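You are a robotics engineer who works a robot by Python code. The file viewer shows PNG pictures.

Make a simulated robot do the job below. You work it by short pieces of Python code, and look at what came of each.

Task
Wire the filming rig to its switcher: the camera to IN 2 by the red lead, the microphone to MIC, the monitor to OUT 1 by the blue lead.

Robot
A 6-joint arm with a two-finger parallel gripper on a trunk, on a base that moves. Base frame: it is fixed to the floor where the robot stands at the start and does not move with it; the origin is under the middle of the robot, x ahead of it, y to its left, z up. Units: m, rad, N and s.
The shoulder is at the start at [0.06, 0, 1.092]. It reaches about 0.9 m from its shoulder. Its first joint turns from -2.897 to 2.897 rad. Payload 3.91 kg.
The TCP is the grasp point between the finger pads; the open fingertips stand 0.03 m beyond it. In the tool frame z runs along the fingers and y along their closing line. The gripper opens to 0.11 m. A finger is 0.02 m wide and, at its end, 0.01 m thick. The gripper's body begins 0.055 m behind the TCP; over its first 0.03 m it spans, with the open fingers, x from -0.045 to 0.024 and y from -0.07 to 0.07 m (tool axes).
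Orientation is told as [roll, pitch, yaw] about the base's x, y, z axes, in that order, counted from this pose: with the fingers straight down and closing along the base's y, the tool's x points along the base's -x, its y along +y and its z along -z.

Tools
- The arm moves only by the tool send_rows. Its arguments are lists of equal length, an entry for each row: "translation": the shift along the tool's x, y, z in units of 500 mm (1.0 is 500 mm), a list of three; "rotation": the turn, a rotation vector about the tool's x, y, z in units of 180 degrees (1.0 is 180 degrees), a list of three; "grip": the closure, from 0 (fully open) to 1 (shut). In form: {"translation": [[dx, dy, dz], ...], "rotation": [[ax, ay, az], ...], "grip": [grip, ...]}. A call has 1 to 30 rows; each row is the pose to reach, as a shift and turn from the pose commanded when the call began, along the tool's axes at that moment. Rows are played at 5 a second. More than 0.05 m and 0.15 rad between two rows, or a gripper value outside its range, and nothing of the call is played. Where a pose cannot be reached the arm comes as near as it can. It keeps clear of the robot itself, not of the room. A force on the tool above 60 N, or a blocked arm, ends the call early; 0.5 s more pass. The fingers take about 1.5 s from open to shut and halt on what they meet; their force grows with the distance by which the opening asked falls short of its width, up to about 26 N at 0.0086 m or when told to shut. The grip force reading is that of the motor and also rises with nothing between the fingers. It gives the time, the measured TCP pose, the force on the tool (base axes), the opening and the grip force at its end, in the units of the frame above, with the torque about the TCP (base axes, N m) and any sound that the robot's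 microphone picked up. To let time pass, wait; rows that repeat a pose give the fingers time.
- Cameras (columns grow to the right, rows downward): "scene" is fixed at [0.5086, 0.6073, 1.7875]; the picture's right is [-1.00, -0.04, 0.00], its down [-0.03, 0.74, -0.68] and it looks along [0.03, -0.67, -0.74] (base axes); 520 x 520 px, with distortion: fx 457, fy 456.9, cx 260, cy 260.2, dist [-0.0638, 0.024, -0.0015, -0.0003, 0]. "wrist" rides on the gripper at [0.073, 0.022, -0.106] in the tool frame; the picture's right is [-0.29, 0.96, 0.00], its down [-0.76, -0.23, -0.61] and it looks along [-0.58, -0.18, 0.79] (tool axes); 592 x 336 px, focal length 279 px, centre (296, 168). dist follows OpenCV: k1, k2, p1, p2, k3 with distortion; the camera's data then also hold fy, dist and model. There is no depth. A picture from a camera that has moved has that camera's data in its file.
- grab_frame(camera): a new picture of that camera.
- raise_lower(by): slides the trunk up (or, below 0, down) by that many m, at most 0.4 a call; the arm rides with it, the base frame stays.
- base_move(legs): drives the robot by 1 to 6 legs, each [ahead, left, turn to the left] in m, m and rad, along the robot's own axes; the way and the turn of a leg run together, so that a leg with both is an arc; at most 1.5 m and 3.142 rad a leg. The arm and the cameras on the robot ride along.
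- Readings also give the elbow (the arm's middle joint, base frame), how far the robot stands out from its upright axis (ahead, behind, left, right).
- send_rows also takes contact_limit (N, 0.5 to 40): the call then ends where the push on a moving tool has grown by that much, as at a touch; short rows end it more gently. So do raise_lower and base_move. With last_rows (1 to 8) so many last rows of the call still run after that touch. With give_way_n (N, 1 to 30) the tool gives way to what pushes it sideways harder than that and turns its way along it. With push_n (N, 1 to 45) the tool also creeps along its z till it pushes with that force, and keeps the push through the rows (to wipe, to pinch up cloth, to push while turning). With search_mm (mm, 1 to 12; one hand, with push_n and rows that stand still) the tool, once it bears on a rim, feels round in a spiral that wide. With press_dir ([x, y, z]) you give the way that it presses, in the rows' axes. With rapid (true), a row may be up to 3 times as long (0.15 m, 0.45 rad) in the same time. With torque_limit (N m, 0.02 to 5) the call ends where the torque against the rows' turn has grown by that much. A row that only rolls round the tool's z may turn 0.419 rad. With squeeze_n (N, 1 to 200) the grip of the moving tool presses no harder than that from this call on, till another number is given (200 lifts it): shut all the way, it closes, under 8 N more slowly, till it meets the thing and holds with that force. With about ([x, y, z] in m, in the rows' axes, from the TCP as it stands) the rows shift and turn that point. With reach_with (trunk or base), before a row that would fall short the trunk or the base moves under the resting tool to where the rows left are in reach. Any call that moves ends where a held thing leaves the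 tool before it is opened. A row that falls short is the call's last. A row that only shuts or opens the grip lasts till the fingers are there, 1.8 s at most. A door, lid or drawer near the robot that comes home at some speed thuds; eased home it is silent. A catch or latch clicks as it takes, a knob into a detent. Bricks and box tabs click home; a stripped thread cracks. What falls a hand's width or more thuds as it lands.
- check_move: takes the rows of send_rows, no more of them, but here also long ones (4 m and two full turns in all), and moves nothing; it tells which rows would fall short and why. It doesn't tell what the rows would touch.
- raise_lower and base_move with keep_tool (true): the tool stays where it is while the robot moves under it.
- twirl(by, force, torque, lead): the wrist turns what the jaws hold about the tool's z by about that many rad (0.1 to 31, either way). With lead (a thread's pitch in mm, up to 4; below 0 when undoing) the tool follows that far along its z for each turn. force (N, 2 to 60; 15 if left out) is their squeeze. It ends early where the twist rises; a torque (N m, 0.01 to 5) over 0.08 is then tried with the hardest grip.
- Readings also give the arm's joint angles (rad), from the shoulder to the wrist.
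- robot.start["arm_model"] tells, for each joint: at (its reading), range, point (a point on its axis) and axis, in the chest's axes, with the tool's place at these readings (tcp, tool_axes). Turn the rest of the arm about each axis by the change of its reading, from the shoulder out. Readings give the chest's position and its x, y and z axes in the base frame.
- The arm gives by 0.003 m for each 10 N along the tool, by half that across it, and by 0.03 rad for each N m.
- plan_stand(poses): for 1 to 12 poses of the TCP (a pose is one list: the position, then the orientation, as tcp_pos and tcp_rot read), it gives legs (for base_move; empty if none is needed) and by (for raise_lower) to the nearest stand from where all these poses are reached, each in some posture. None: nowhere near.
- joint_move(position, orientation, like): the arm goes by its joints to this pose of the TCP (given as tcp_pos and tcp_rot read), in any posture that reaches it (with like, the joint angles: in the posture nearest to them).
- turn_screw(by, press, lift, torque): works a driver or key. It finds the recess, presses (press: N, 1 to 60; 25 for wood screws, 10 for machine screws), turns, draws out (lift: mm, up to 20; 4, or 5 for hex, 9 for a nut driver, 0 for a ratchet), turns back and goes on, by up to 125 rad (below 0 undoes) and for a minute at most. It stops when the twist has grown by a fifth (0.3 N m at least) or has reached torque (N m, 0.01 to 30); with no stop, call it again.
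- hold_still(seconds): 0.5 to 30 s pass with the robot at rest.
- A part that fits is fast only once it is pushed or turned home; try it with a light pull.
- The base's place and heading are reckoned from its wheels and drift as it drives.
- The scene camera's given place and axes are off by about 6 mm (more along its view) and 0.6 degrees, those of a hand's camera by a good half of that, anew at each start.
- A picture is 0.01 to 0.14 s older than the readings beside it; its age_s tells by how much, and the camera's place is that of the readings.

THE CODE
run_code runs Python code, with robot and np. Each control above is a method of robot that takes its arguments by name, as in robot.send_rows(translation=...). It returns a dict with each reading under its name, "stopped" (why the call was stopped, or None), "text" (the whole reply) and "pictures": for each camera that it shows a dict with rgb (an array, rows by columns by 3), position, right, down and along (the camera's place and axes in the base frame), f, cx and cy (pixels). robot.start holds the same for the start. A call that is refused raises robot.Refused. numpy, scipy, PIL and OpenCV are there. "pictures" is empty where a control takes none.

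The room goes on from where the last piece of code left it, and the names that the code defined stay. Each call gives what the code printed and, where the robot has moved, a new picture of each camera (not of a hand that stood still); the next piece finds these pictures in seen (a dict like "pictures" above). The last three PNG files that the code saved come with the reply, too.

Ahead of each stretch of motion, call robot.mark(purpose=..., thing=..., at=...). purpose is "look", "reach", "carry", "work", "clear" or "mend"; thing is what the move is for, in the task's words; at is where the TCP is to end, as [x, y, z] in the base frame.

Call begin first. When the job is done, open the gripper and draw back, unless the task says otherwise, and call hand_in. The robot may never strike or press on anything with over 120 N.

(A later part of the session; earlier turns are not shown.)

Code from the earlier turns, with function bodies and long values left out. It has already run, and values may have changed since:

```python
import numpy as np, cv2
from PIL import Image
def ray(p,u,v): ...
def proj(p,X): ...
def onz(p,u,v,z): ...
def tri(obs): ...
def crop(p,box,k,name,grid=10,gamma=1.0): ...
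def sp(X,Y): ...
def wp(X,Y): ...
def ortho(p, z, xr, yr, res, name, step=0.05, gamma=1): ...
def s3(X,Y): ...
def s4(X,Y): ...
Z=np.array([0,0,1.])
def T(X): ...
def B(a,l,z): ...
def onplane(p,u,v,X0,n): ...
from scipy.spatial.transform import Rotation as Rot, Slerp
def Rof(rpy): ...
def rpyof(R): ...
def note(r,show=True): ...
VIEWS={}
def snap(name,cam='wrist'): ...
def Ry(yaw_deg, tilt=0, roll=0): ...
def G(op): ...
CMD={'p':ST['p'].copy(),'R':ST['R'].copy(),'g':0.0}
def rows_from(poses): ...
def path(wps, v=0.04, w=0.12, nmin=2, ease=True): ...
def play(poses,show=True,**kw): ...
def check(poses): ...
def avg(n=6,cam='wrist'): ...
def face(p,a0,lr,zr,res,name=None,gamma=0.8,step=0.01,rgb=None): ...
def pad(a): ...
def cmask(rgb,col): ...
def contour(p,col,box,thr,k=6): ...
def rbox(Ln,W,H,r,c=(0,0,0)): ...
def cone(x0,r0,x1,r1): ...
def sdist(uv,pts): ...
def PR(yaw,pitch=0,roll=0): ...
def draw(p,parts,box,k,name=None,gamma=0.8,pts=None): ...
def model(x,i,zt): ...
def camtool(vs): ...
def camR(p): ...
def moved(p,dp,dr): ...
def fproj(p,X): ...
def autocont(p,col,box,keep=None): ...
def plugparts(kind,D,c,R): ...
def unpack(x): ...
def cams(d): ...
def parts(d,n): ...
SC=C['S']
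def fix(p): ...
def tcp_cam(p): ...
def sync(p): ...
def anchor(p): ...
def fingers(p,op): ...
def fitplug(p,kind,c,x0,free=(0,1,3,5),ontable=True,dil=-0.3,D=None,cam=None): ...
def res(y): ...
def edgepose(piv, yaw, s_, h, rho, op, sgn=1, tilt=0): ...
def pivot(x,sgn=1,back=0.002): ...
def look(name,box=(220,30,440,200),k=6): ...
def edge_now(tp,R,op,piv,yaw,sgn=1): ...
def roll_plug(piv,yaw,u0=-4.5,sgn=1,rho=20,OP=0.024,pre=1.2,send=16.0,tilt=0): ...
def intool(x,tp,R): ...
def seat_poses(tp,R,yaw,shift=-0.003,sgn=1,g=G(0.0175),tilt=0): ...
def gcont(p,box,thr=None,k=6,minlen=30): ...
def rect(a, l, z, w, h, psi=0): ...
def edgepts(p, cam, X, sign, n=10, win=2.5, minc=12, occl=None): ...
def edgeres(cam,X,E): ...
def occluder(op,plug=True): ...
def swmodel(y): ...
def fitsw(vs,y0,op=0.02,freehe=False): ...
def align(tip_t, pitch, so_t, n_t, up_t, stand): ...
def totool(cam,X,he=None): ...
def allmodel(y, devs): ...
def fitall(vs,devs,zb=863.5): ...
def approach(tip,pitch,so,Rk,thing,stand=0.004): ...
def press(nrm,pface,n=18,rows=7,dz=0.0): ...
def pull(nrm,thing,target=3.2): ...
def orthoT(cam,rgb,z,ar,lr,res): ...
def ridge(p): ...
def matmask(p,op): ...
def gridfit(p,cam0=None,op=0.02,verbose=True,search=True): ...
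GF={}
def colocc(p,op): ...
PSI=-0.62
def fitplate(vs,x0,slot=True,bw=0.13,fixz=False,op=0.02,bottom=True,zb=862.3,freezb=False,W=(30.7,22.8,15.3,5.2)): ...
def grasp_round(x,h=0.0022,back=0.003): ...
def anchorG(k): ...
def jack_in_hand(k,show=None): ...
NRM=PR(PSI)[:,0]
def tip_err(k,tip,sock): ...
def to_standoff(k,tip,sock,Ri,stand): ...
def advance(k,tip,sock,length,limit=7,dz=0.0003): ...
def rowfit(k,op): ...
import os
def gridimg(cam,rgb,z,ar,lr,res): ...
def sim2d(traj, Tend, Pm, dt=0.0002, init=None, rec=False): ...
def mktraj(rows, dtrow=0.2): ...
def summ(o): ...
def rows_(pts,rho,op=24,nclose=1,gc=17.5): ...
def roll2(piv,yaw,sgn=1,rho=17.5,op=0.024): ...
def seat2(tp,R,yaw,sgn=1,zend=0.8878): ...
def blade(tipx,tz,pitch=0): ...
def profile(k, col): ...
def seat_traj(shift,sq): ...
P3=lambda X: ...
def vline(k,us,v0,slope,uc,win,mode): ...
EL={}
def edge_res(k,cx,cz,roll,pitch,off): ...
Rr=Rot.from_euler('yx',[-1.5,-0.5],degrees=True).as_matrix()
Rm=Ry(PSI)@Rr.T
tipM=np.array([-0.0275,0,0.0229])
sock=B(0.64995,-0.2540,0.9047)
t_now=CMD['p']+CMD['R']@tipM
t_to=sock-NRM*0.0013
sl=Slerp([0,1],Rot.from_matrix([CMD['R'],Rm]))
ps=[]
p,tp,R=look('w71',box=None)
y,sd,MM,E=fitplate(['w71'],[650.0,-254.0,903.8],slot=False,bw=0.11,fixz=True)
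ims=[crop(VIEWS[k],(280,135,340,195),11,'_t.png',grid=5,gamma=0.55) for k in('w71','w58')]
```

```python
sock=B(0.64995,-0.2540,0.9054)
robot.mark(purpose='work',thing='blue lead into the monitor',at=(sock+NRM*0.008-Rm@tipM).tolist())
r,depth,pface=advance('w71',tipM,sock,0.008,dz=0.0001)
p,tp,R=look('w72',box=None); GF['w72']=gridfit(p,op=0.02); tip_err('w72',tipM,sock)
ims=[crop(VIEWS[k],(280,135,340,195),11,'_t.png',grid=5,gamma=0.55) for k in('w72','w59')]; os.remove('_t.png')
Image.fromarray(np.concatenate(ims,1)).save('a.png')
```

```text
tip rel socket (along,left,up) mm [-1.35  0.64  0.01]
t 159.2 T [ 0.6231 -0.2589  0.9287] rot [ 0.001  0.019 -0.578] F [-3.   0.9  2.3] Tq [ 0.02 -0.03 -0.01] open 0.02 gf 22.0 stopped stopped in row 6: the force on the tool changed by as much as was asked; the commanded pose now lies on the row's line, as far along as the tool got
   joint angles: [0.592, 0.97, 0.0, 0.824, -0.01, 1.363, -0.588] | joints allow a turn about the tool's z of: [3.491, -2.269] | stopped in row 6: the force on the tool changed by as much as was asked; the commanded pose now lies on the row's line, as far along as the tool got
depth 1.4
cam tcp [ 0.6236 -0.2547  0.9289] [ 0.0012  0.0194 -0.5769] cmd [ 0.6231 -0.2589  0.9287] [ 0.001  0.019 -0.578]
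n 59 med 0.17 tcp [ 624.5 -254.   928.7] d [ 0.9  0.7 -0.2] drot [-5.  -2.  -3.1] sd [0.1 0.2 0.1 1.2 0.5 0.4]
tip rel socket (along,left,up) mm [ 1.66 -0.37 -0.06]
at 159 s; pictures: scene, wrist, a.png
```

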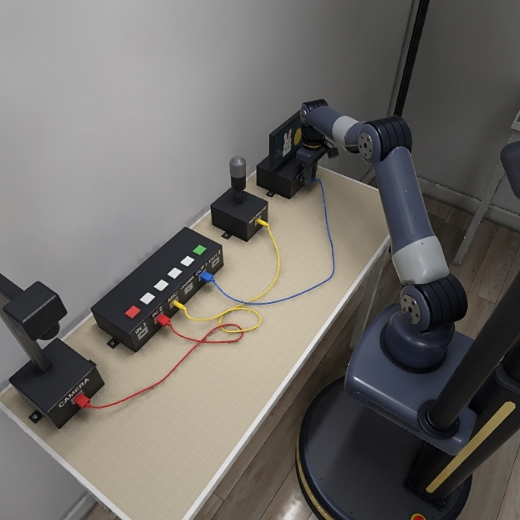

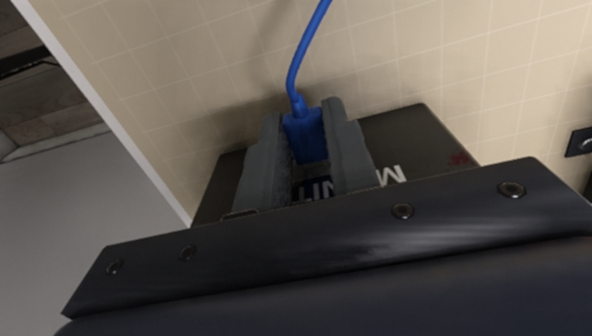

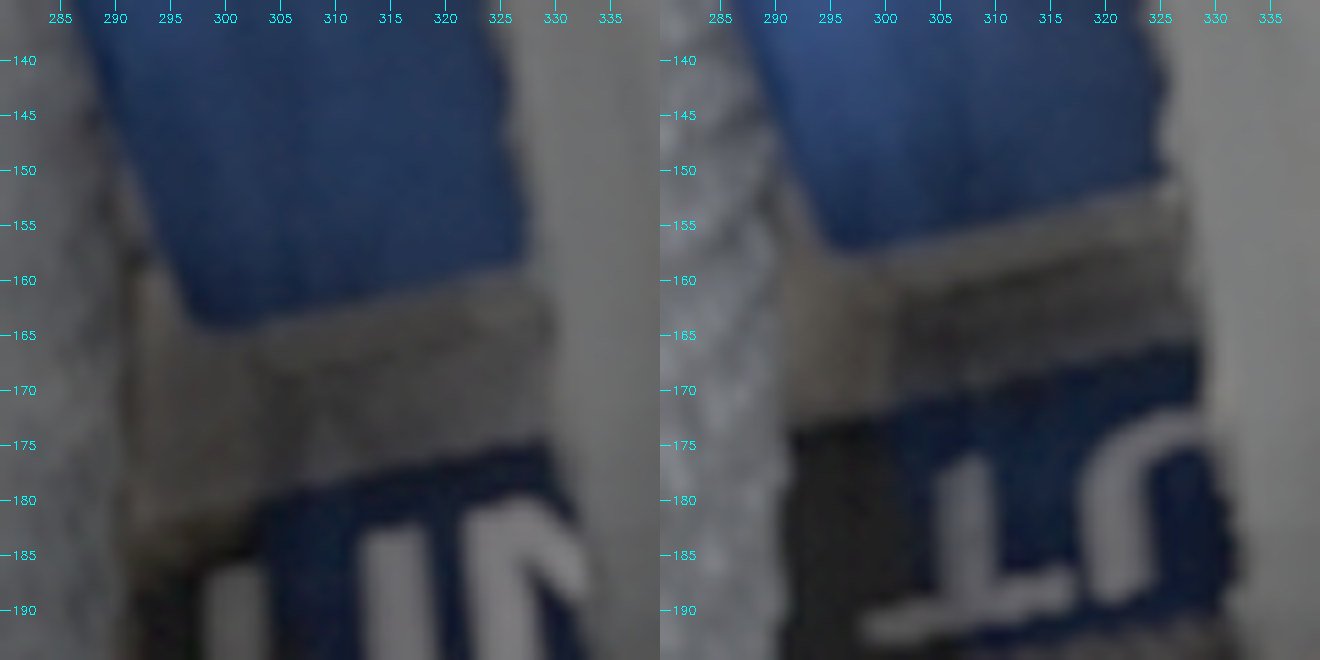

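```python
r=press(NRM,pface,dz=0.0005)
p,tp,R=look('w73',box=None); GF['w73']=gridfit(p,op=0.02); tip_err('w73',tipM,sock)
ims=[crop(VIEWS[k],(280,135,340,195),11,'_t.png',grid=5,gamma=0.55) for k in('w73','w60')]; os.remove('_t.png')
Image.fromarray(np.concatenate(ims,1)).save('a.png')
```

```text
t 160.9 T [ 0.6286 -0.2582  0.9276] rot [-0.003  0.028 -0.578] F [-15.3   2.7   3. ] Tq [0.13 0.27 0.03] open 0.0199 gf 22.3 stopped None
   mean force: [-8.31, 7.54, 3.1] | joint angles: [0.583, 0.991, 0.0, 0.785, -0.017, 1.386, -0.578] | joints allow a turn about the tool's z of: [3.491, -2.443] | heard: snap
depth 6.9
cam tcp [ 0.6284 -0.2573  0.9291] [-0.0022  0.0265 -0.5768] cmd [ 0.6286 -0.2582  0.9276] [-0.003  0.028 -0.578]
n 54 med 0.13 tcp [ 630.2 -254.1  928.9] d [ 1.8  3.2 -0.2] drot [-4.8  0.8 -2.8] sd [0.1 0.2 0.1 1.3 0.5 0.3]
tip rel socket (along,left,up) mm [ 7.1  -0.51 -0.19]
at 161 s; pictures: scene, wrist, a.png
```

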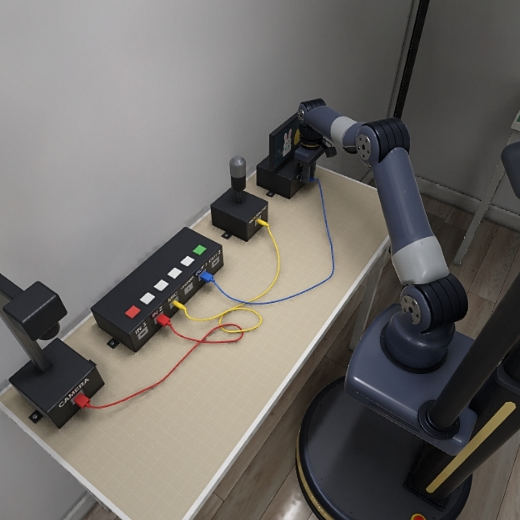

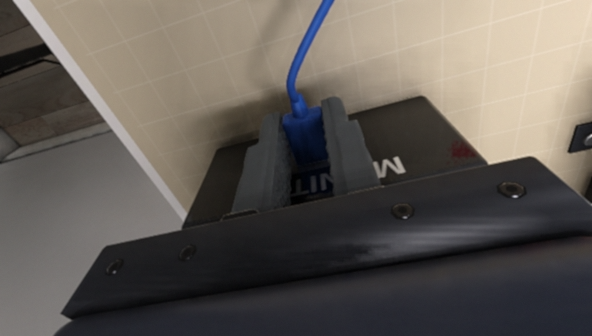

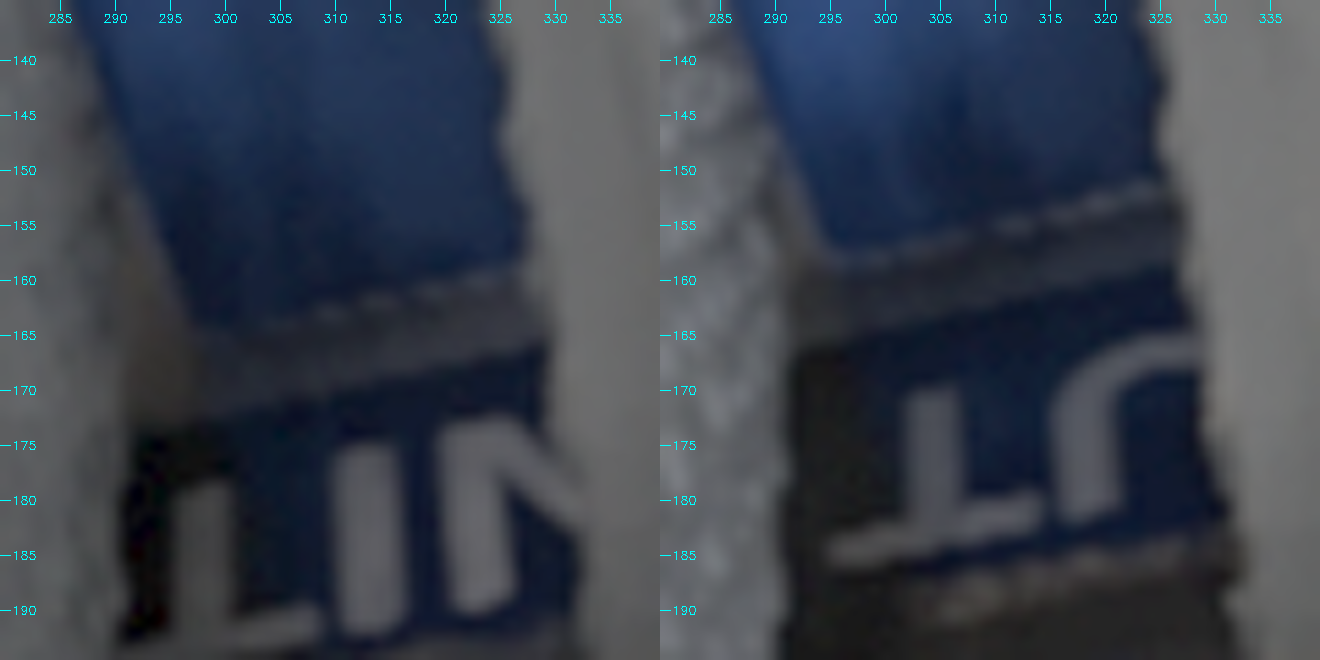

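```python
f1=pull(NRM,'blue lead in the monitor',3.0)
p,tp,R=look('w74',box=None); GF['w74']=gridfit(p,op=0.02); tip_err('w74',tipM,sock)
ims=[crop(VIEWS[k],(280,135,340,195),11,'_t.png',grid=5,gamma=0.55) for k in('w74','w73')]; os.remove('_t.png')
Image.fromarray(np.concatenate(ims,1)).save('a.png')
```

```text
t 161.6 T [ 0.6284 -0.2581  0.9272] rot [-0.008  0.014 -0.58 ] F [0.4 0.3 2.1] Tq [-0.01 -0.06 -0.02] open 0.0199 gf 22.3 stopped None
   joint angles: [0.585, 0.976, 0.0, 0.812, -0.014, 1.36, -0.581] | joints allow a turn about the tool's z of: [3.491, -2.269]
pull 0.4 moved -0.2
t 162.0 T [ 0.6282 -0.2581  0.9271] rot [-0.009  0.009 -0.578] F [ 4.8 -0.8  1.7] Tq [ 0.01 -0.17 -0.04] open 0.0199 gf 22.3 stopped None
   joint angles: [0.586, 0.972, 0.0, 0.819, -0.012, 1.351, -0.583] | joints allow a turn about the tool's z of: [3.491, -2.269]
pull 4.8 moved -0.3
cam tcp [ 0.6275 -0.2583  0.9279] [-0.0069  0.008  -0.5769] cmd [ 0.621  -0.2581  0.9276] [-0.003  0.028 -0.578]
n 53 med 0.13 tcp [ 629.8 -254.   928.4] d [2.3 4.3 0.6] drot [-4.6  2.9 -2.7] sd [0.1 0.2 0.1 1.2 0.5 0.3]
tip rel socket (along,left,up) mm [ 7.12 -0.53 -0.18]
at 162 s; pictures: scene, wrist, a.png
```

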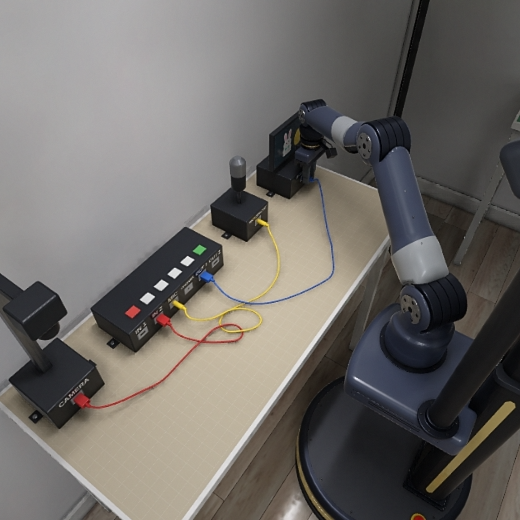

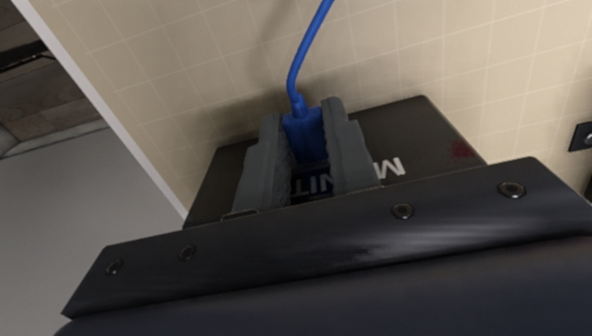

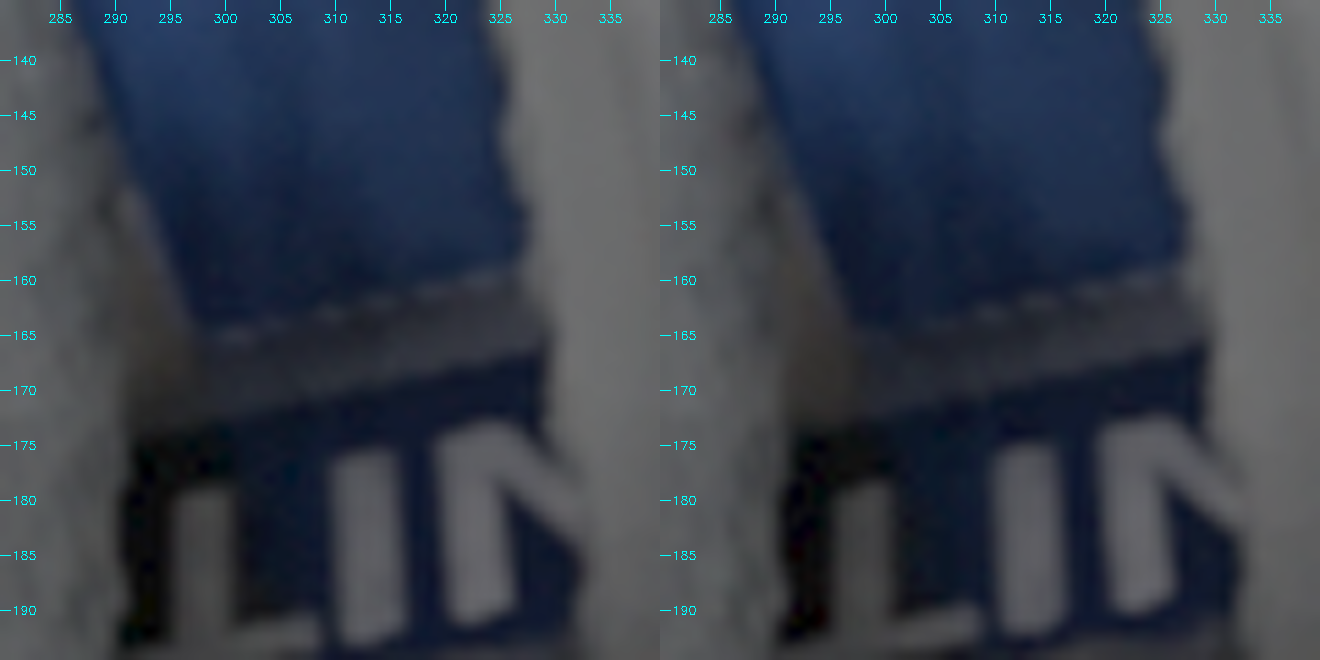

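```python
pend=B(0.49,-0.19,1.06)
robot.mark(purpose='clear',thing='blue lead in the monitor',at=pend.tolist())
r=play([(CMD['p']+NRM*0.0012,CMD['R'],G(0.040))])
p,tp,R=look('w75',box=(250,70,400,210),k=6); GF['w75']=gridfit(p,op=0.04); anchorG('w75')
p0=CMD['p'].copy()
ps=path([(p0+Z*0.045-NRM*0.006,Ry(PSI),G(0.05)),(B(0.57,-0.23,1.025),Ry(-6),G(0.085)),(pend,Ry(-15),0.0)],v=0.03,w=0.13)
check(ps)
r=play(ps)
sc=dict(SC,rgb=avg(10,'scene')); VIEWS['Send']=sc
crop(sc,(0,90,360,450),3,'b.png',grid=0,gamma=0.8)
Image.fromarray(gridimg(sc,sc['rgb'],0.904,(0.34,0.76),(-0.36,0.74),0.0007)).save('c.png')
```

```text
t 162.7 T [ 0.6275 -0.2589  0.928 ] rot [-0.005  0.02  -0.577] F [-0.  -0.1  0.1] Tq [-0.01 -0.01  0.02] open 0.0403 gf 0.0 stopped None
   joint angles: [0.586, 0.981, 0.0, 0.806, -0.016, 1.368, -0.581] | joints allow a turn about the tool's z of: [3.491, -2.269]
cam tcp [ 0.6266 -0.2568  0.9271] [-0.0036  0.0219 -0.5776] cmd [ 0.6222 -0.2581  0.9276] [-0.003  0.028 -0.578]
n 54 med 0.13 tcp [ 628.4 -254.9  927.5] d [1.8 1.9 0.4] drot [-5.4  0.4 -2.3] sd [0.1 0.2 0.1 1.2 0.5 0.3]
every row is in reach
t 165.1 T [ 0.4885 -0.1953  1.0583] rot [ 0.001 -0.001 -0.83 ] F [-0.9  0.4  0.1] Tq [-0.03  0.01  0.  ] open 0.1077 gf 0.1 stopped None
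   joint angles: [0.651, 0.442, 0.0, 1.293, 0.0, 1.405, -0.398] | joints allow a turn about the tool's z of: [3.316, -2.618]
at 165 s; pictures: scene, wrist, a.png, b.png, c.png
```

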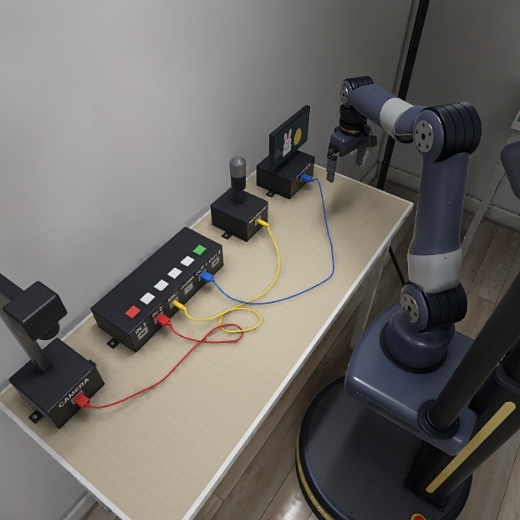

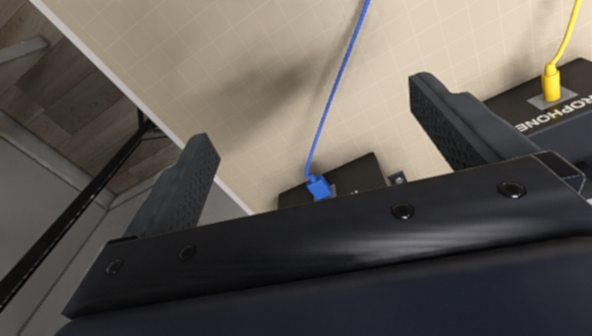

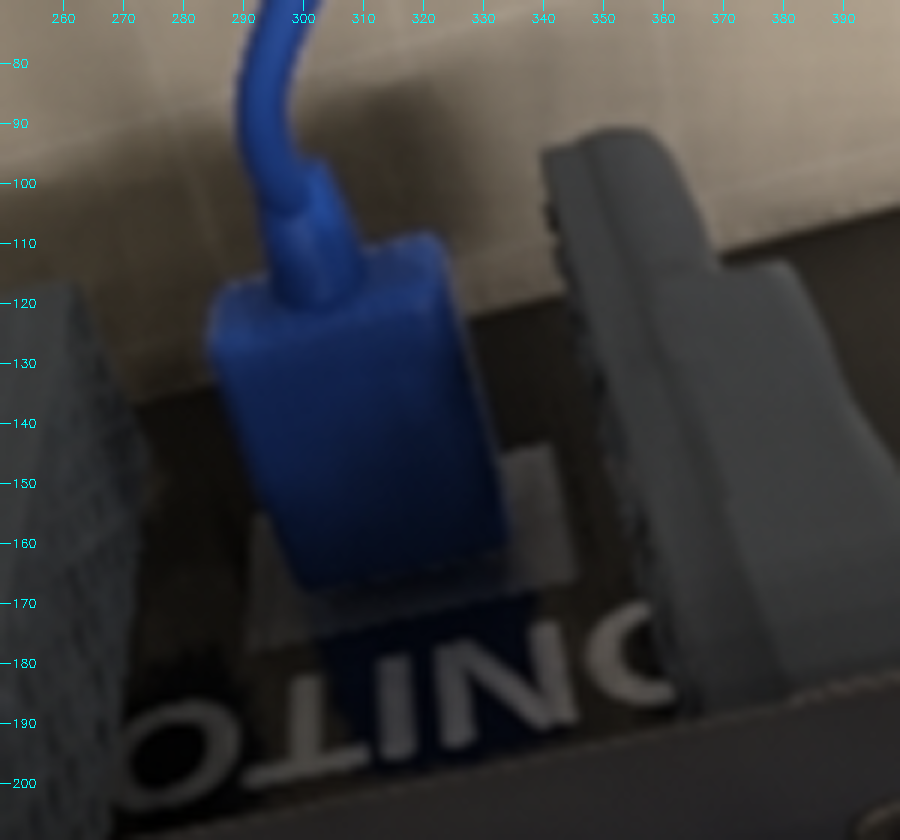

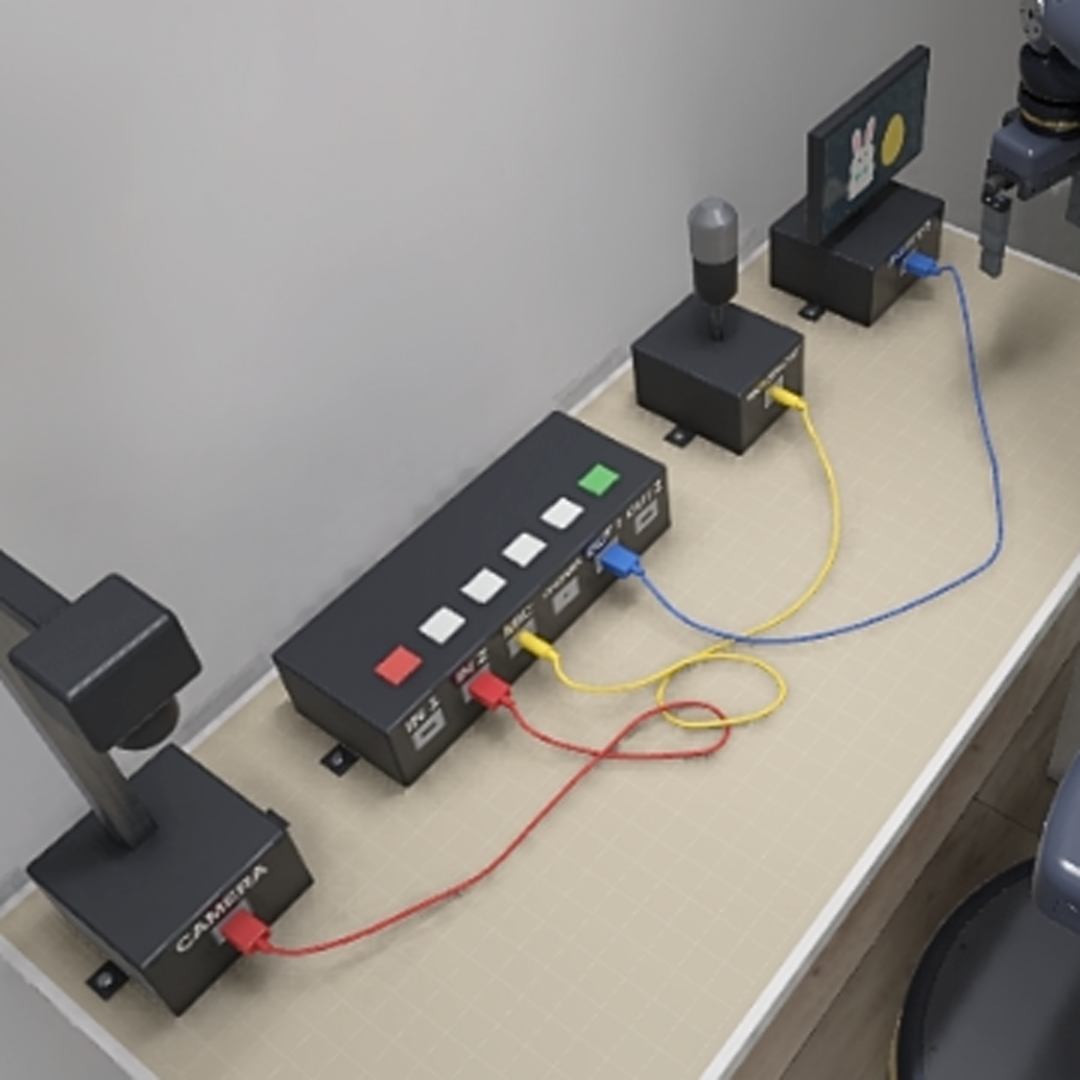

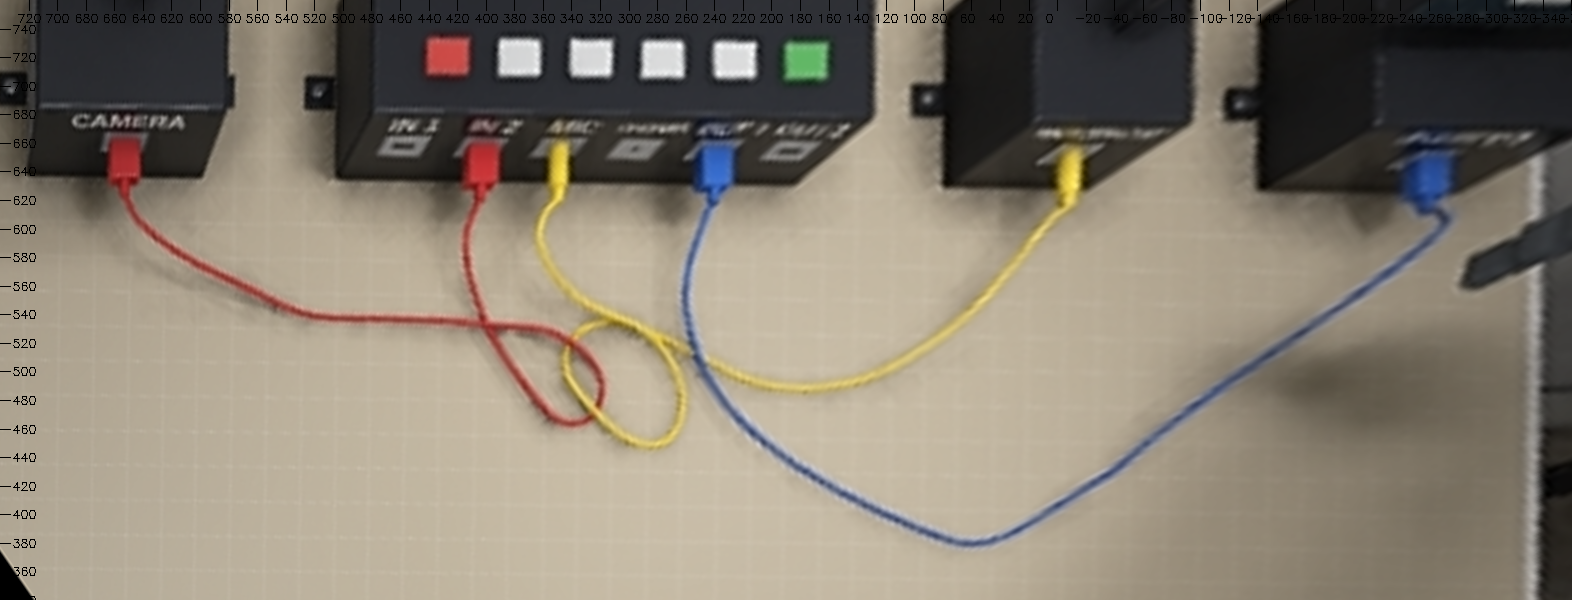

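```python
s0=VIEWS['S']['rgb'] if isinstance(VIEWS['S'],dict) else VIEWS['S']
a0=crop(s0,(0,90,340,450),2,'_t.png',grid=0,gamma=0.8); a1=crop(sc,(0,90,340,450),2,'_t.png',grid=0,gamma=0.8)
Image.fromarray(np.concatenate([a0,a1],1)).save('a.png')
ims=[]
for a_,l_ in((0.660,0.652),(0.6568,0.404),(0.6565,0.350),(0.6554,0.242),(0.653,-0.006),(0.650,-0.254)):
    u,v=fproj(sc,B(a_-0.01,l_,0.904))[0].round().astype(int); ims.append(crop(sc,(u-16,v-16,u+16,v+16),12,'_t.png',grid=0,gamma=0.7))
Image.fromarray(np.concatenate([np.concatenate(ims[:3],1),np.concatenate(ims[3:],1)],0)).save('b.png')
w=avg(8); Image.fromarray(np.concatenate([crop(w,(285,150,365,215),8,'_t.png',grid=0,gamma=0.7),crop(w,(510,55,590,120),8,'_t.png',grid=0,gamma=0.7)],1)).save('c.png'); os.remove('_t.png')
```

```text
at 165 s; pictures: a.png, b.png, c.png
```

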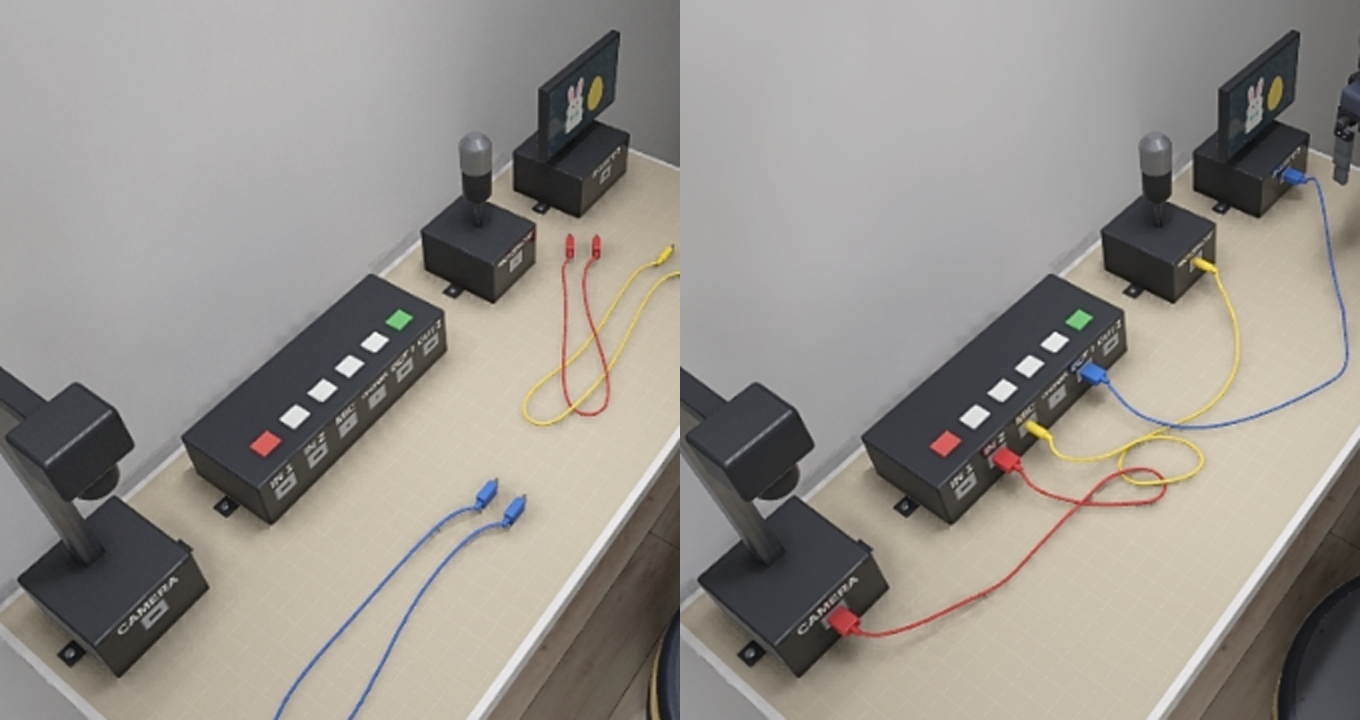

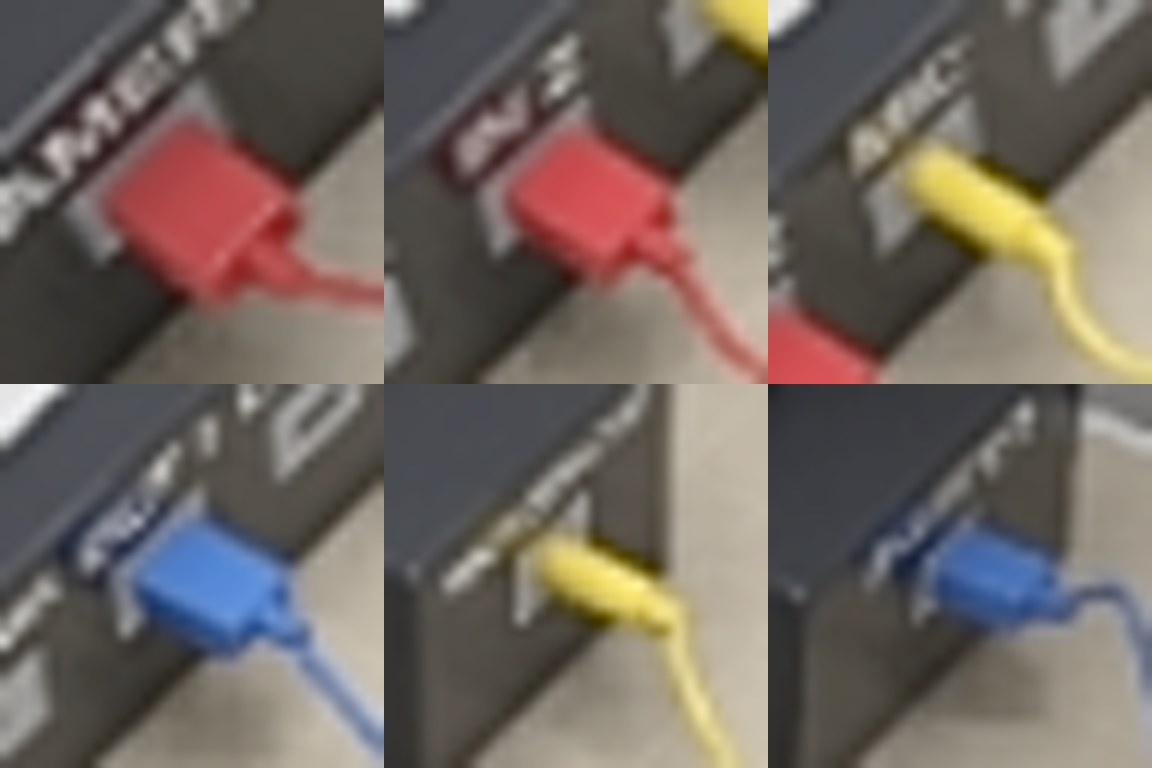

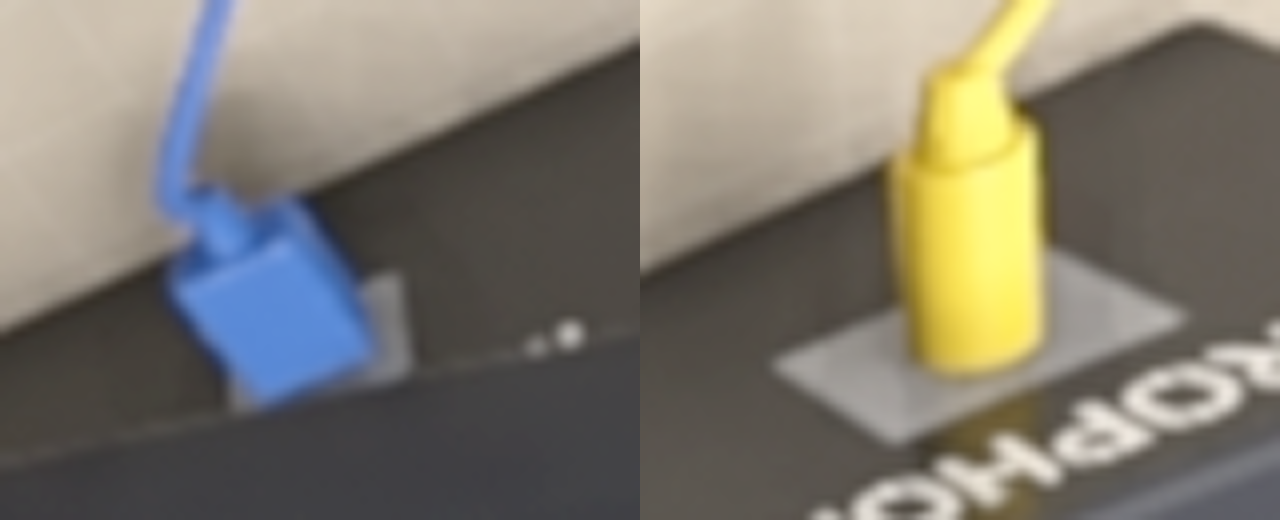

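Request:
hand_in()

```text
Handed in.
```

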